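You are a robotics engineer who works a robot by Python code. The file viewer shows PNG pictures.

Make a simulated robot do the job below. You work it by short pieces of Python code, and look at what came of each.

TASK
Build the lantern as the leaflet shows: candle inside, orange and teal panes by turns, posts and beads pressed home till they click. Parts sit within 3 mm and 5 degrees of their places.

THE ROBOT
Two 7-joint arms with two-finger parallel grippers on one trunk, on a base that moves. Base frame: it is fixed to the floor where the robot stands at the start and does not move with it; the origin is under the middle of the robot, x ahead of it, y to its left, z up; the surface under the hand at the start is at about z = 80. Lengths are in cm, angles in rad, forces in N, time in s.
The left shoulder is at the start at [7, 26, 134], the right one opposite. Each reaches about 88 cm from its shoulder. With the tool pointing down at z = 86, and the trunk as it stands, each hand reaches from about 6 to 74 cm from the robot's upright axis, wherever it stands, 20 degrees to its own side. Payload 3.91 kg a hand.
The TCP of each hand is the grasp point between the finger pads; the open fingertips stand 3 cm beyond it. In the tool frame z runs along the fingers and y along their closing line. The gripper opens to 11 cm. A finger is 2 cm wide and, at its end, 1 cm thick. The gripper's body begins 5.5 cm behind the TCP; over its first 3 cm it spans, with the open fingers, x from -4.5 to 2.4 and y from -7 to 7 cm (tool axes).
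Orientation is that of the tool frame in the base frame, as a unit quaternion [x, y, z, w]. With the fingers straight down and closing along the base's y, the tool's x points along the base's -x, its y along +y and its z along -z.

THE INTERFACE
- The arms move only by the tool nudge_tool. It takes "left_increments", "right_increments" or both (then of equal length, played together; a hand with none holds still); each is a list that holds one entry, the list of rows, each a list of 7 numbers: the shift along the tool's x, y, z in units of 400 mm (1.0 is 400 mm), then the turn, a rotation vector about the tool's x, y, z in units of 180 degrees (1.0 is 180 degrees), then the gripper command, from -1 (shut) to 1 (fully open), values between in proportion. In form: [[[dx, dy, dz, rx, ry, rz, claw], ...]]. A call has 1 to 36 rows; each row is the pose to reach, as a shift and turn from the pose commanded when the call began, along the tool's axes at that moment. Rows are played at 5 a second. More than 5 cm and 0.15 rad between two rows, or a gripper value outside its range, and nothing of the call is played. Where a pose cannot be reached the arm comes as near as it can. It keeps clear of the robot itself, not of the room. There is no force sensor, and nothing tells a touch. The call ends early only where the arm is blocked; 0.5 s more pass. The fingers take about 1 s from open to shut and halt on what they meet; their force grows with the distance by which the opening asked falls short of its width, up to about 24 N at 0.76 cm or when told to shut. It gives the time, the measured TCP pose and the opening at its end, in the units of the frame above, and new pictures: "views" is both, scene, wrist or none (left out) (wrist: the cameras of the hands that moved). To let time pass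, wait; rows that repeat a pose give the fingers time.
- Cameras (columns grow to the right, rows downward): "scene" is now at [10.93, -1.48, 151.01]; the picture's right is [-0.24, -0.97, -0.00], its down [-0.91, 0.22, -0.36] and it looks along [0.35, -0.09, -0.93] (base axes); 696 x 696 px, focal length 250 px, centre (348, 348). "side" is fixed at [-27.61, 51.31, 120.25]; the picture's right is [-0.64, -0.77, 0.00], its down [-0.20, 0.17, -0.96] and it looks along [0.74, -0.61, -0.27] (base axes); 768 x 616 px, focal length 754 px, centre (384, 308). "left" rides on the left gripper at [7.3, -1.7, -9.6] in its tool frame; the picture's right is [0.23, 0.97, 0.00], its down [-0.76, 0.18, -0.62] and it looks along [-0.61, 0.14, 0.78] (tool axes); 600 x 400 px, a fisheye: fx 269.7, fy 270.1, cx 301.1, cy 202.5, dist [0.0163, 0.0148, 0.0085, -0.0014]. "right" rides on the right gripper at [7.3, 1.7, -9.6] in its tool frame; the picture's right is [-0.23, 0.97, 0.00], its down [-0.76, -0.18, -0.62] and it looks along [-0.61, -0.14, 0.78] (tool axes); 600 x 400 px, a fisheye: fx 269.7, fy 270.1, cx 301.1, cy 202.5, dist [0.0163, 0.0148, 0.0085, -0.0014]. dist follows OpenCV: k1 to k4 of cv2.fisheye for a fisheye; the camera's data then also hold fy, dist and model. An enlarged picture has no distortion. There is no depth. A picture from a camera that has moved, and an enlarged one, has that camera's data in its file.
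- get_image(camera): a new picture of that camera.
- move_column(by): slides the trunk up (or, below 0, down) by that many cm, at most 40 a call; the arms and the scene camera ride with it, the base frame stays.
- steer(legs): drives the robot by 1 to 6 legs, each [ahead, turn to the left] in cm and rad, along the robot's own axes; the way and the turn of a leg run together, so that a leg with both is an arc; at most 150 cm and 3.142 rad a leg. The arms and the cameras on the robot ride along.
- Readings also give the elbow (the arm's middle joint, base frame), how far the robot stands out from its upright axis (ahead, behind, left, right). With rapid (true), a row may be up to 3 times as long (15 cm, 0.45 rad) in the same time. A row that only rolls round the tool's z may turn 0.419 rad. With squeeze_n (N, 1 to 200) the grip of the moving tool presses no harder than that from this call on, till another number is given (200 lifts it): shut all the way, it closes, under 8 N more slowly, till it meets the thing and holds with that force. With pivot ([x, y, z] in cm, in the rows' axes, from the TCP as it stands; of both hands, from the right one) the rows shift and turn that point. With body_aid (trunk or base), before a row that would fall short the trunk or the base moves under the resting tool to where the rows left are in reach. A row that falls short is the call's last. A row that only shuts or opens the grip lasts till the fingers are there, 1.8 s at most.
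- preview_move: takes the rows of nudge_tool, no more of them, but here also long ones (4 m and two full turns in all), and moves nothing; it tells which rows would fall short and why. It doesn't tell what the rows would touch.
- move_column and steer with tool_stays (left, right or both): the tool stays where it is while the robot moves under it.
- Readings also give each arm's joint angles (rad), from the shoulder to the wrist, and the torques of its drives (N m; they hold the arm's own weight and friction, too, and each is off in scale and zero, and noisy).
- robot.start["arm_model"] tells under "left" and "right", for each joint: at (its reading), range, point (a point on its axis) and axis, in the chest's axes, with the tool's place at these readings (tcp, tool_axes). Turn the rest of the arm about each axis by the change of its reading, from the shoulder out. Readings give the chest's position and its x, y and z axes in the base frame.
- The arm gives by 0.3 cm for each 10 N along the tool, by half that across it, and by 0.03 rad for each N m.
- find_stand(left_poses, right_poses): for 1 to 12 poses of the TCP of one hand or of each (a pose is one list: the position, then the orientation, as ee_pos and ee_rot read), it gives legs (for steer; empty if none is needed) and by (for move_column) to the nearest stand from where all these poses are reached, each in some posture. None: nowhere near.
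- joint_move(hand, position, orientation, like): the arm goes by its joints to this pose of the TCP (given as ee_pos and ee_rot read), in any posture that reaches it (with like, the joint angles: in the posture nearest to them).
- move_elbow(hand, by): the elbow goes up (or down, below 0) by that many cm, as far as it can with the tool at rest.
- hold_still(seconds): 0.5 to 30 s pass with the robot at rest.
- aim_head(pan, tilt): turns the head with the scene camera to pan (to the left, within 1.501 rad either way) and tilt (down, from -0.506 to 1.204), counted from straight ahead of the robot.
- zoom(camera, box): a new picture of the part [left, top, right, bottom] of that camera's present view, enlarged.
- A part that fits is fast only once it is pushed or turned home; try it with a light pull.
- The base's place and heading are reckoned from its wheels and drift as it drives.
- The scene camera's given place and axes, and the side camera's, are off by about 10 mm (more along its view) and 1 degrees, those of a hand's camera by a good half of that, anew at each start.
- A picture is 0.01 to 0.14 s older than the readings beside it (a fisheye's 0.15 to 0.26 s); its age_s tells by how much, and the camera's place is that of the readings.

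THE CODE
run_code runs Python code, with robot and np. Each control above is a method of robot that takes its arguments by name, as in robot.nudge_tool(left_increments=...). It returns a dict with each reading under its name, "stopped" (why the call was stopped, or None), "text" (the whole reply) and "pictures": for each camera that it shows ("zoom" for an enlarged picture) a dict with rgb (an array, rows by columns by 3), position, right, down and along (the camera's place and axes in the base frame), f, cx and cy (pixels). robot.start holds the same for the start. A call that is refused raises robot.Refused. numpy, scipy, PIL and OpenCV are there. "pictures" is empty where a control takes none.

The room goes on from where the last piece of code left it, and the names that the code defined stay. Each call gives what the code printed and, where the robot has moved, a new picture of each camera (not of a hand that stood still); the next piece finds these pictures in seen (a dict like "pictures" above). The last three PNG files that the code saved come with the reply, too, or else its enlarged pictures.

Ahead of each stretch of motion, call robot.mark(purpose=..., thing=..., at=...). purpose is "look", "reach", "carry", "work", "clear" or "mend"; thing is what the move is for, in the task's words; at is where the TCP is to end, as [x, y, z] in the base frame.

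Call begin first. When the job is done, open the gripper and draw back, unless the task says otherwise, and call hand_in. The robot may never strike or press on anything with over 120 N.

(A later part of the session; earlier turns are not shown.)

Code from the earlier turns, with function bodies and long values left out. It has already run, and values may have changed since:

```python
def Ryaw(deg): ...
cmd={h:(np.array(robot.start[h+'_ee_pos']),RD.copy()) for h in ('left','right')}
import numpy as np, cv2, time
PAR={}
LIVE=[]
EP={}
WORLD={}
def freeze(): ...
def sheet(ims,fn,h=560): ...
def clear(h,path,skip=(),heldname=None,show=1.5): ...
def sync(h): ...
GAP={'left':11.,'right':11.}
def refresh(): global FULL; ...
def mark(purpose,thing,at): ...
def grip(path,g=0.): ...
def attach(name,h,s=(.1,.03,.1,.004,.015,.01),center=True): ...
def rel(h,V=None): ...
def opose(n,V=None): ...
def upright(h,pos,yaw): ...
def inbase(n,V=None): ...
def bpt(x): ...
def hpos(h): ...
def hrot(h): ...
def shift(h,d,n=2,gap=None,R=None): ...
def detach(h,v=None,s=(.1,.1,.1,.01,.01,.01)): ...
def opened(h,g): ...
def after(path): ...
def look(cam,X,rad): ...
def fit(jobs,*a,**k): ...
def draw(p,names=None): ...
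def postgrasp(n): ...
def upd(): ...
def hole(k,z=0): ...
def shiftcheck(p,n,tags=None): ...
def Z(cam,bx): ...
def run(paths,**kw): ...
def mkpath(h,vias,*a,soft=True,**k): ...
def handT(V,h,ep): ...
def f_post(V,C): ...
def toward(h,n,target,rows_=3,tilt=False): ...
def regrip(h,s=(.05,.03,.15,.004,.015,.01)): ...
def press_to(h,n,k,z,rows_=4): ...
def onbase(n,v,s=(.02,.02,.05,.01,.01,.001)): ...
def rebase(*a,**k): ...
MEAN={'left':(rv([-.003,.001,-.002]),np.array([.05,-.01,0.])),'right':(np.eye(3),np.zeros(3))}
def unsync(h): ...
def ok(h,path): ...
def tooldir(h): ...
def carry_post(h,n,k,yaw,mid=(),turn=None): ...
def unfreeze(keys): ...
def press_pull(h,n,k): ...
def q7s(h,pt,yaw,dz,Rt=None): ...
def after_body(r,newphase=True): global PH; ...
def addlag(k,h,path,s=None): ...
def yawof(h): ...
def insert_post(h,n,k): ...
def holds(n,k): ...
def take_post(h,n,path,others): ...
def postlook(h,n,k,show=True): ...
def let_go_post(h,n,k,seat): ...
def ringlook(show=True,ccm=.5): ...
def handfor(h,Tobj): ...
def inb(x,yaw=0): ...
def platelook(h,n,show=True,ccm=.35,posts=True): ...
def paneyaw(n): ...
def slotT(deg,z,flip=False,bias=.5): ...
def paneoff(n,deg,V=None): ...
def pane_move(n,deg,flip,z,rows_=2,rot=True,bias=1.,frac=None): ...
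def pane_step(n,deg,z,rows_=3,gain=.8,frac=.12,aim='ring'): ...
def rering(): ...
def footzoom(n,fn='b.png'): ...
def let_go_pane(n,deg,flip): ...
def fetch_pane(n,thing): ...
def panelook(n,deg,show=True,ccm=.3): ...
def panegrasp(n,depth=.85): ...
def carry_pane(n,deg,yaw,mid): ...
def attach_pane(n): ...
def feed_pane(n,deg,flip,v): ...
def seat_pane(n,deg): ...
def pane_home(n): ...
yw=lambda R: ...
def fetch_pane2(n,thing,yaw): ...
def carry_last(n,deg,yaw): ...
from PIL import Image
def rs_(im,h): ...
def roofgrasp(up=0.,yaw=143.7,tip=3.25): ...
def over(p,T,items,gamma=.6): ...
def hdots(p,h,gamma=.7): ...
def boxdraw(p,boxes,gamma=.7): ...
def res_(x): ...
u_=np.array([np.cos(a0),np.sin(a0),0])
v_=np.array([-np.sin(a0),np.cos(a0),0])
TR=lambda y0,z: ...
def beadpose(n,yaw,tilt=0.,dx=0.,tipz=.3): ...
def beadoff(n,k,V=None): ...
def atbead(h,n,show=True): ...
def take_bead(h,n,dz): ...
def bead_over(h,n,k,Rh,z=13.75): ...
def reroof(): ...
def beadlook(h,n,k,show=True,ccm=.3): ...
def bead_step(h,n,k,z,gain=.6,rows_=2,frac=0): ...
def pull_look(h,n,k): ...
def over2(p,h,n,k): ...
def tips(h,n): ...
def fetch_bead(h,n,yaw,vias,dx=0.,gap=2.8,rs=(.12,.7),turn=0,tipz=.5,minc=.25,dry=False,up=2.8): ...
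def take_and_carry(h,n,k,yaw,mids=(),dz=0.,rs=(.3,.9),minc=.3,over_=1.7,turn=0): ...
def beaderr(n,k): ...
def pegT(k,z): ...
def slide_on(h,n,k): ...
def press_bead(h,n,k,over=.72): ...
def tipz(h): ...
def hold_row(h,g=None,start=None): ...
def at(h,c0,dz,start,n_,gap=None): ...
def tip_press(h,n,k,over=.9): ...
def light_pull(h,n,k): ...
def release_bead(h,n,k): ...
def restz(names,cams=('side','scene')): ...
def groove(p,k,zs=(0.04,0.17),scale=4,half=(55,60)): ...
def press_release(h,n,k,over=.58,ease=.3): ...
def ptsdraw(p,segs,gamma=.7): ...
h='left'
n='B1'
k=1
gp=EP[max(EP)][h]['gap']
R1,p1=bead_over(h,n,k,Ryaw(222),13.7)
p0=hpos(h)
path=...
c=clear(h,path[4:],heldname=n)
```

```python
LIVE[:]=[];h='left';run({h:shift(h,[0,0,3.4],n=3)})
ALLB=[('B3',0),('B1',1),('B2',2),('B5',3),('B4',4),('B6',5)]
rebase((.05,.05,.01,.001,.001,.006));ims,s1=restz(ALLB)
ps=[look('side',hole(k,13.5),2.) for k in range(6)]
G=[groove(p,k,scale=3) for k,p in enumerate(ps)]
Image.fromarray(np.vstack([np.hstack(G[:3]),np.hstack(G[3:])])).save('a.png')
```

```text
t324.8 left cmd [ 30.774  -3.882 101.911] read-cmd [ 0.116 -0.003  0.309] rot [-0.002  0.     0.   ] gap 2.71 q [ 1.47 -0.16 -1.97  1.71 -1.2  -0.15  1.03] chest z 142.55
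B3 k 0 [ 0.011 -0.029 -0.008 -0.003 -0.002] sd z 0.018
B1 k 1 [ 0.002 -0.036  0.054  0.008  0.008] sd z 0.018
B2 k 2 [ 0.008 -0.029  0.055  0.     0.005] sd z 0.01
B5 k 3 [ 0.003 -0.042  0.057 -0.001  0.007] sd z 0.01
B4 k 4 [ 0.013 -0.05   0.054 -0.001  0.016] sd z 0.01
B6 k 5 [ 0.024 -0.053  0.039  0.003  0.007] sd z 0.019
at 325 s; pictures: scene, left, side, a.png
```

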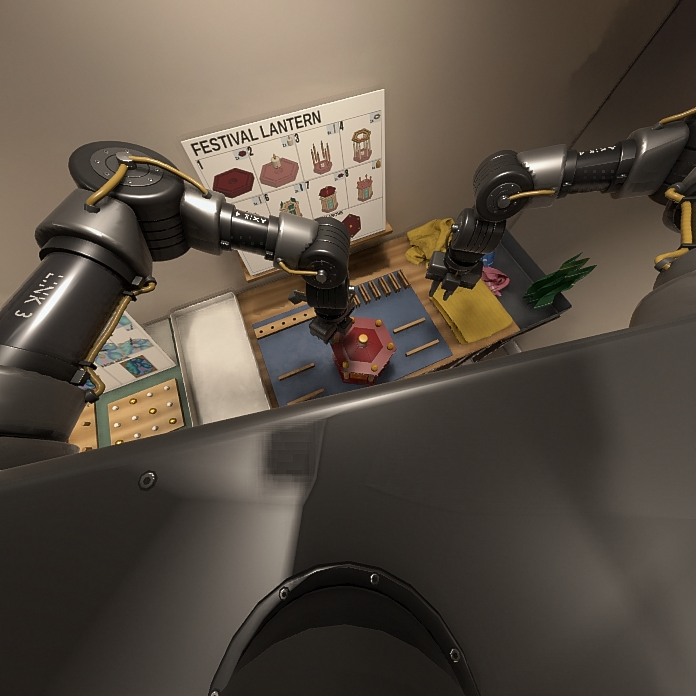

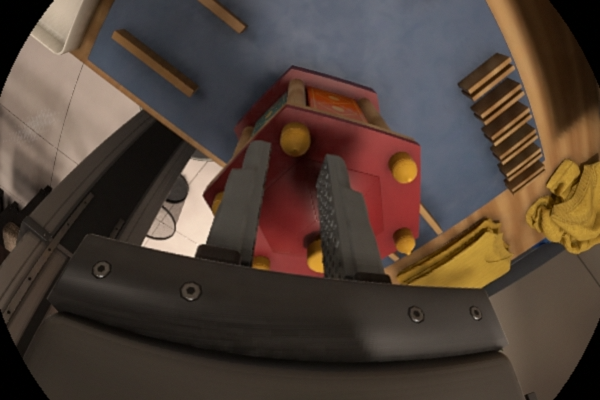

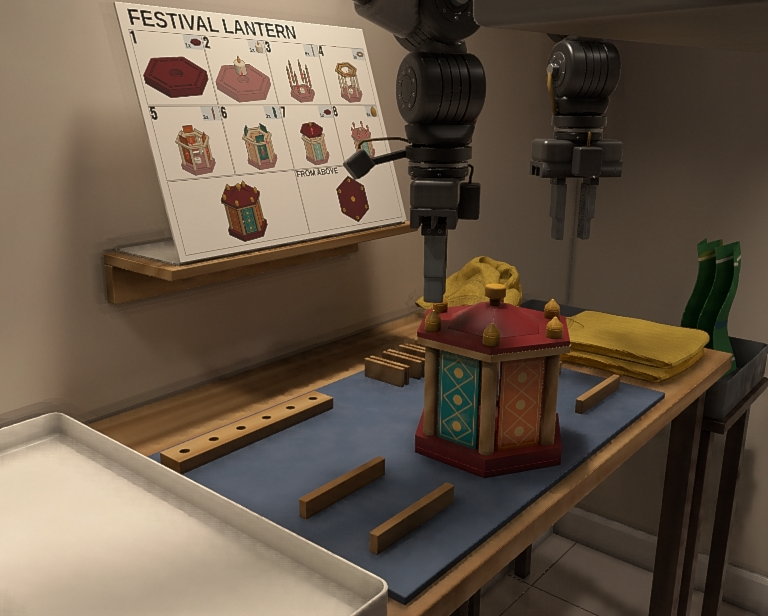

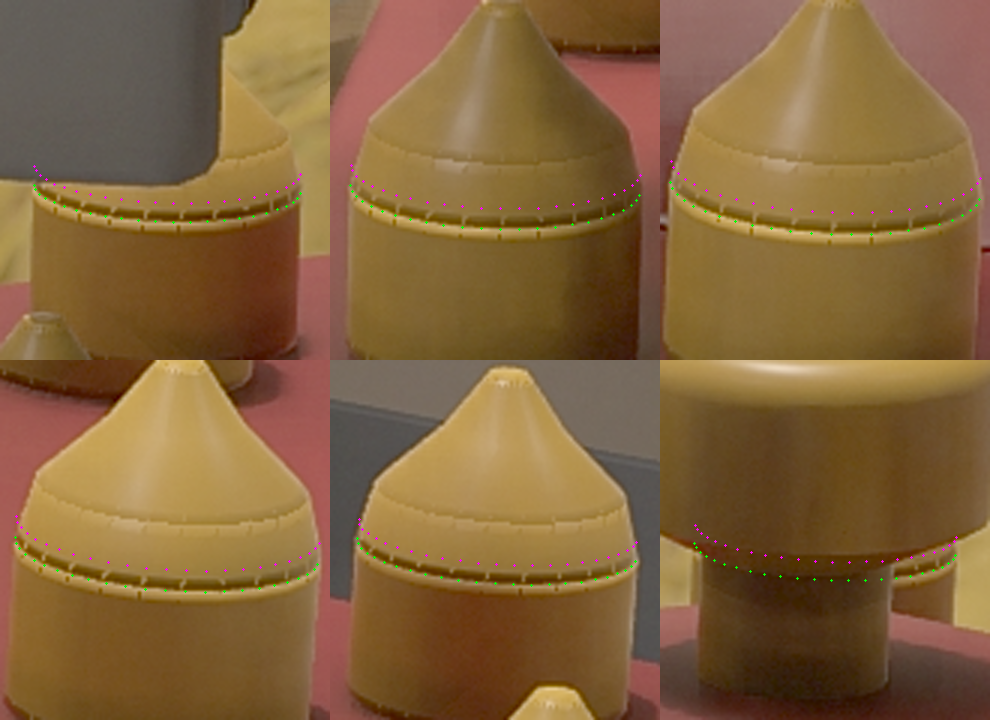

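```python
LIVE[:]=[];unsync('left');p0=hpos('left')
pl=mkpath('left',[p0+[0,1.5,2.5],[32,20,107.]],None,9.,blend=2.,v=3.,gs=(.3,.9))
s=(cmd['right'][0].copy(),cmd['right'][1].copy(),GAP['right']);N=len(pl)
pr=[(s[0].copy(),s[1].copy(),s[2]+(9.-s[2])*min(1,(i+1)/(N-2))) for i in range(N)]
print(N,clear('left',pl),clear('right',pr));ok('left',pl)
mark('clear','lantern',[32,20,107.]);run({'left':pl,'right':pr},squeeze_n=200)
refresh();rebase((.1,.1,.02,.002,.002,.01))
onbase('roof',np.r_[0,0,12.4,0,0,0],(.2,.2,.2,.02,.02,.02));onbase('ring',np.r_[0,0,11.8,0,0,0],(.2,.2,.2,.02,.02,.02))
rc=opose('roof')[1];c2=look('side',rc,10);d=look('side',bpt([0,0,1]),10);s1=look('scene',rc-[0,0,4],12);c3=look('side',bpt([0,0,7]),13)
fit([(c2,'roof'),(c2,'ring'),(d,'base'),(s1,'roof'),(s1,'base')],ccm=.3)
print('roof',inbase('roof'),'ring',inbase('ring'),'base',PAR[WORLD['base'].key],'start',PAR['base_0'])
sheet([c3['rgb'],s1['rgb']],'a.png',616);sheet([d['rgb'],c2['rgb']],'b.png',560)
```

```text
13 {} {}
t327.6 left cmd [ 31.86  19.86 106.8 ] read-cmd [-0.097  0.146  0.256] rot [-0.004 -0.005  0.001] gap 9.04 q [ 1.59  0.5  -2.    2.22 -1.21 -0.24  0.84] chest z 142.72
t327.6 right cmd [ 35.07 -33.13 105.03] read-cmd [-0.012  0.078 -0.158] rot [ 0.004  0.    -0.001] gap 8.95 q [ 1.53  0.87 -1.96  2.05 -1.2  -0.22  0.1 ] chest z 142.72
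si/roof:70,0.2 si/ring:34,0.6 si/base:64,0.2 sc/roof:74,0.6 sc/base:54,0.6
roof [-0.014  0.044 12.41  -0.     0.001 -0.001] ring [-0.085 -0.06  11.802  0.004  0.003 -0.01 ] base [ 28.299 -10.894  83.526   0.     -0.      0.18 ] start [ 28.176 -10.845  83.535   0.     -0.001   0.187]
at 328 s; pictures: scene, right, left, side, a.png, b.png
```

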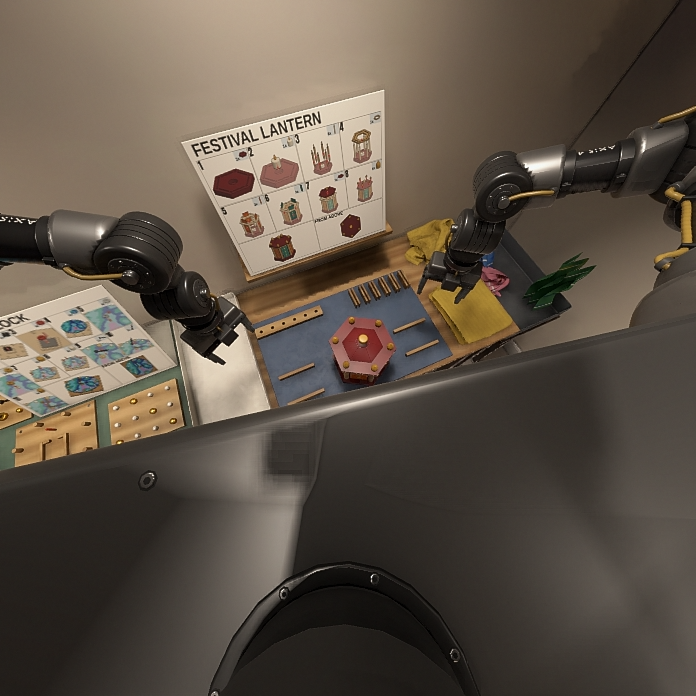

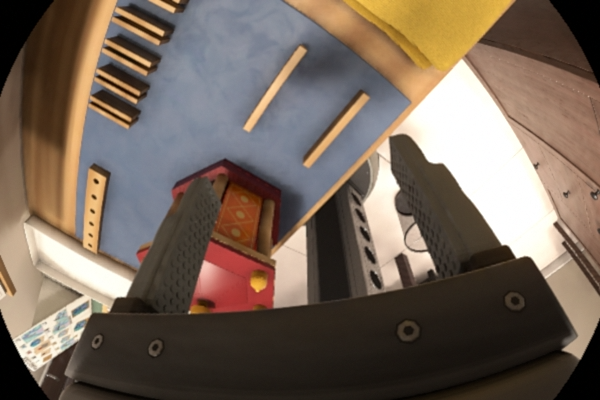

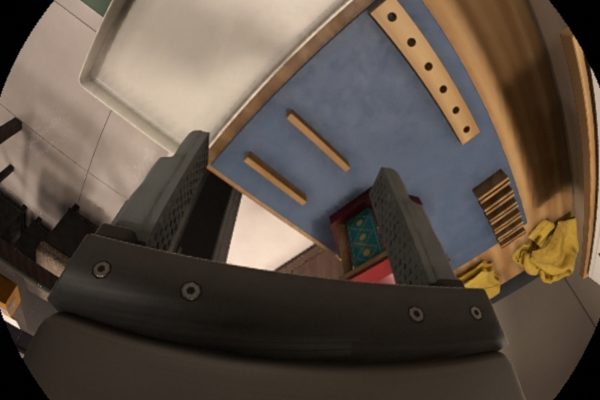

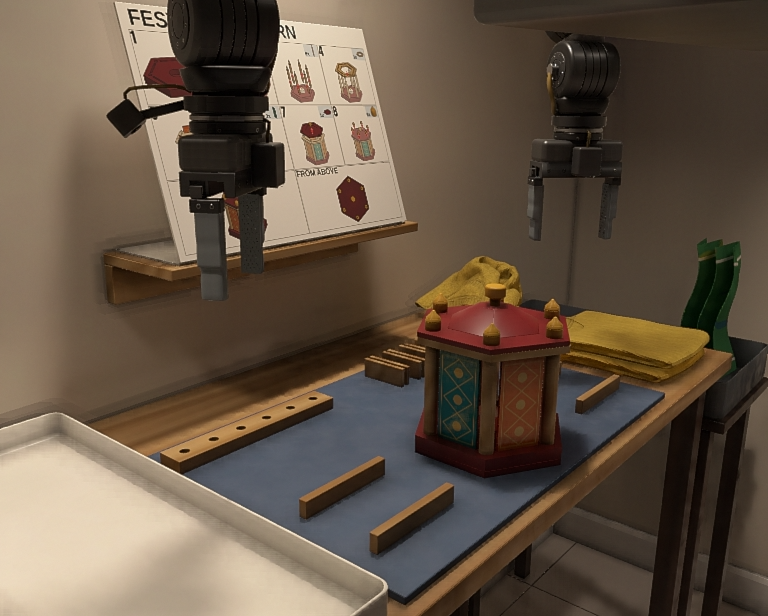

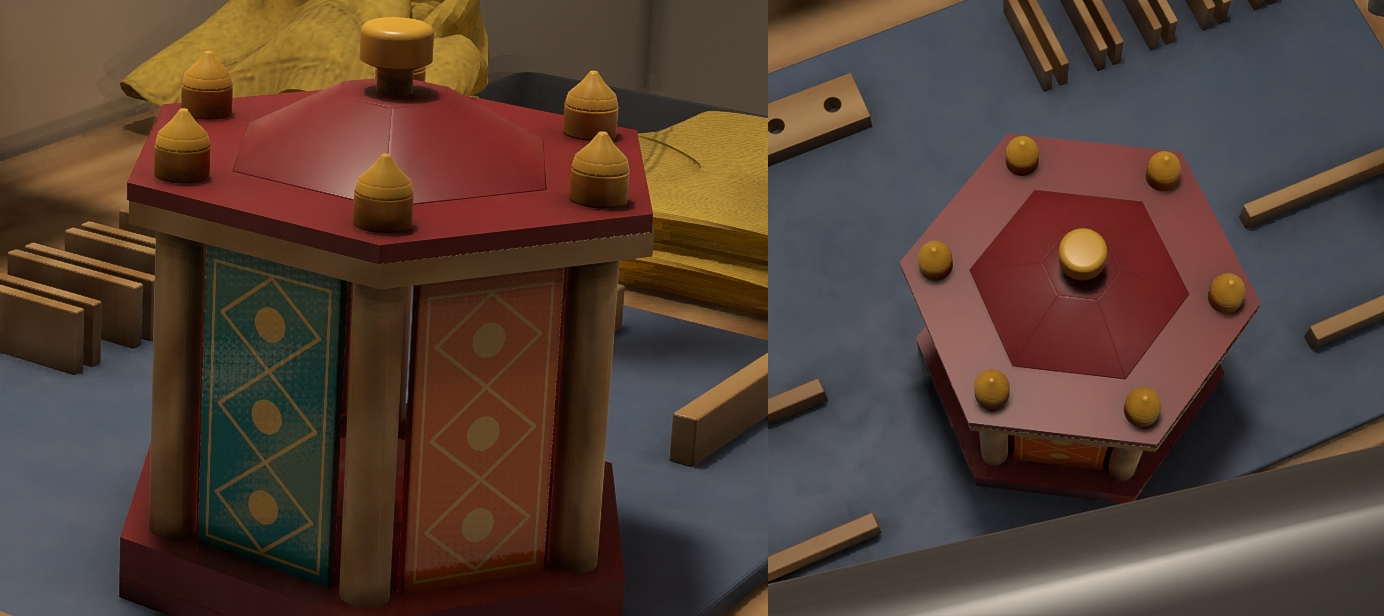

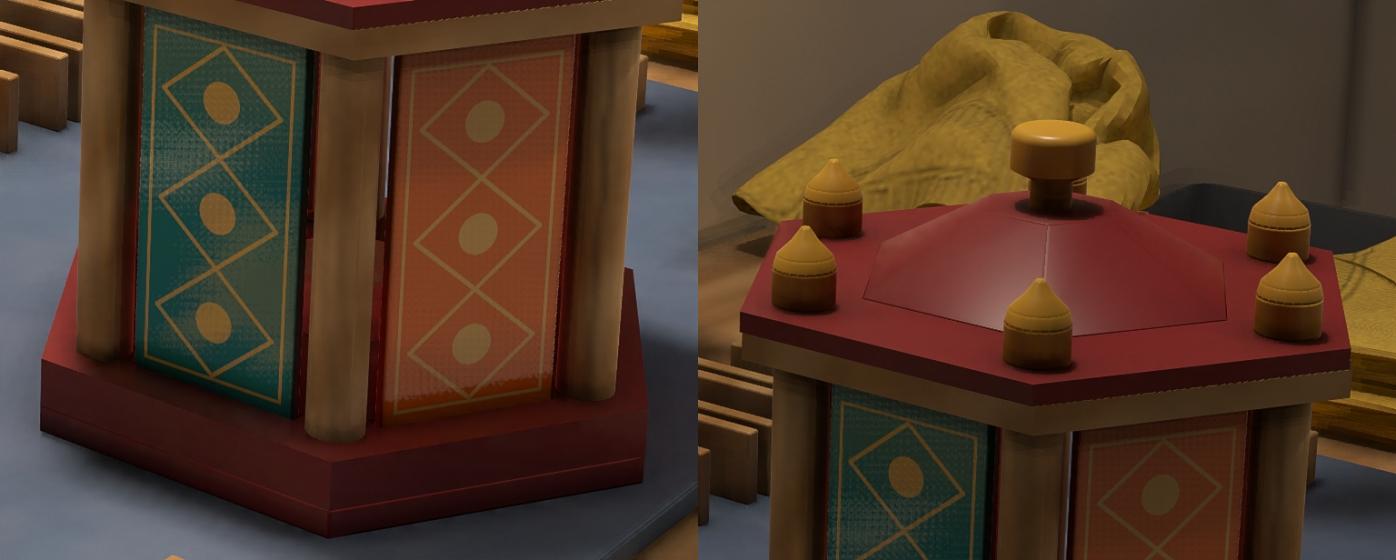

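```python
p=look('side',opose('candle')[1]+[0,0,1.5],4);T=opose('candle');print(T[1],inbase('candle'),PAR['dcandle'])
sheet([(255*(p['rgb']/255.)**.45).astype(np.uint8),over(p,T,[(1.9,0,(0,255,0)),(1.9,2.93,(0,255,255))],gamma=.45)],'a.png',520)
```

```text
[ 28.415 -10.967  82.091] [ 0.1   -0.093 -1.435  0.004  0.002 -0.187] [1.9  2.93]
at 328 s; pictures: a.png
```

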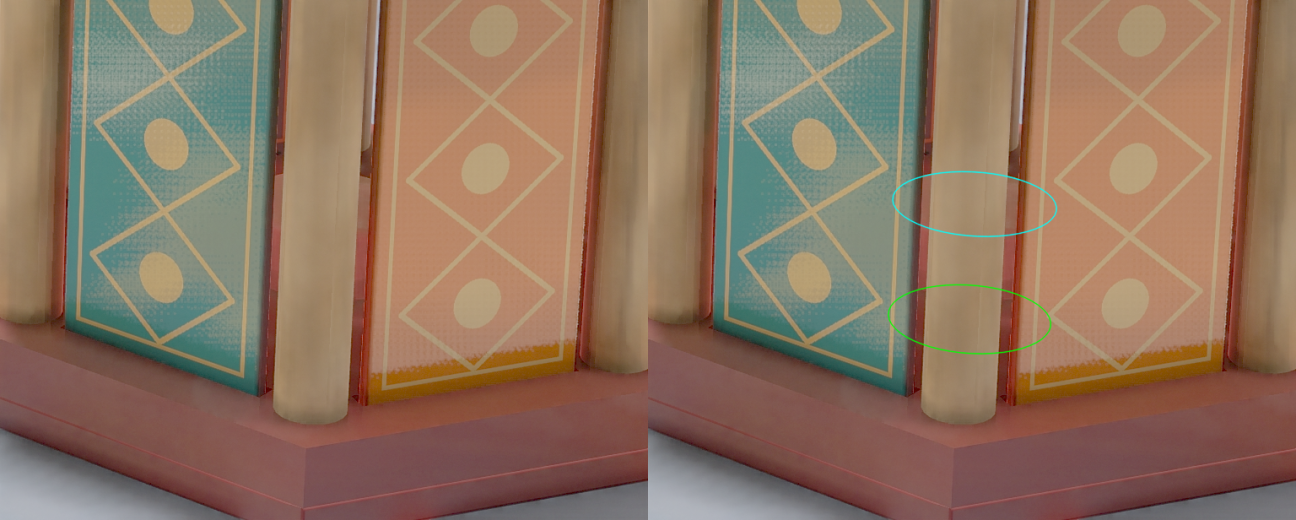

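Request:
hand_in()

```text
Handed in.
```

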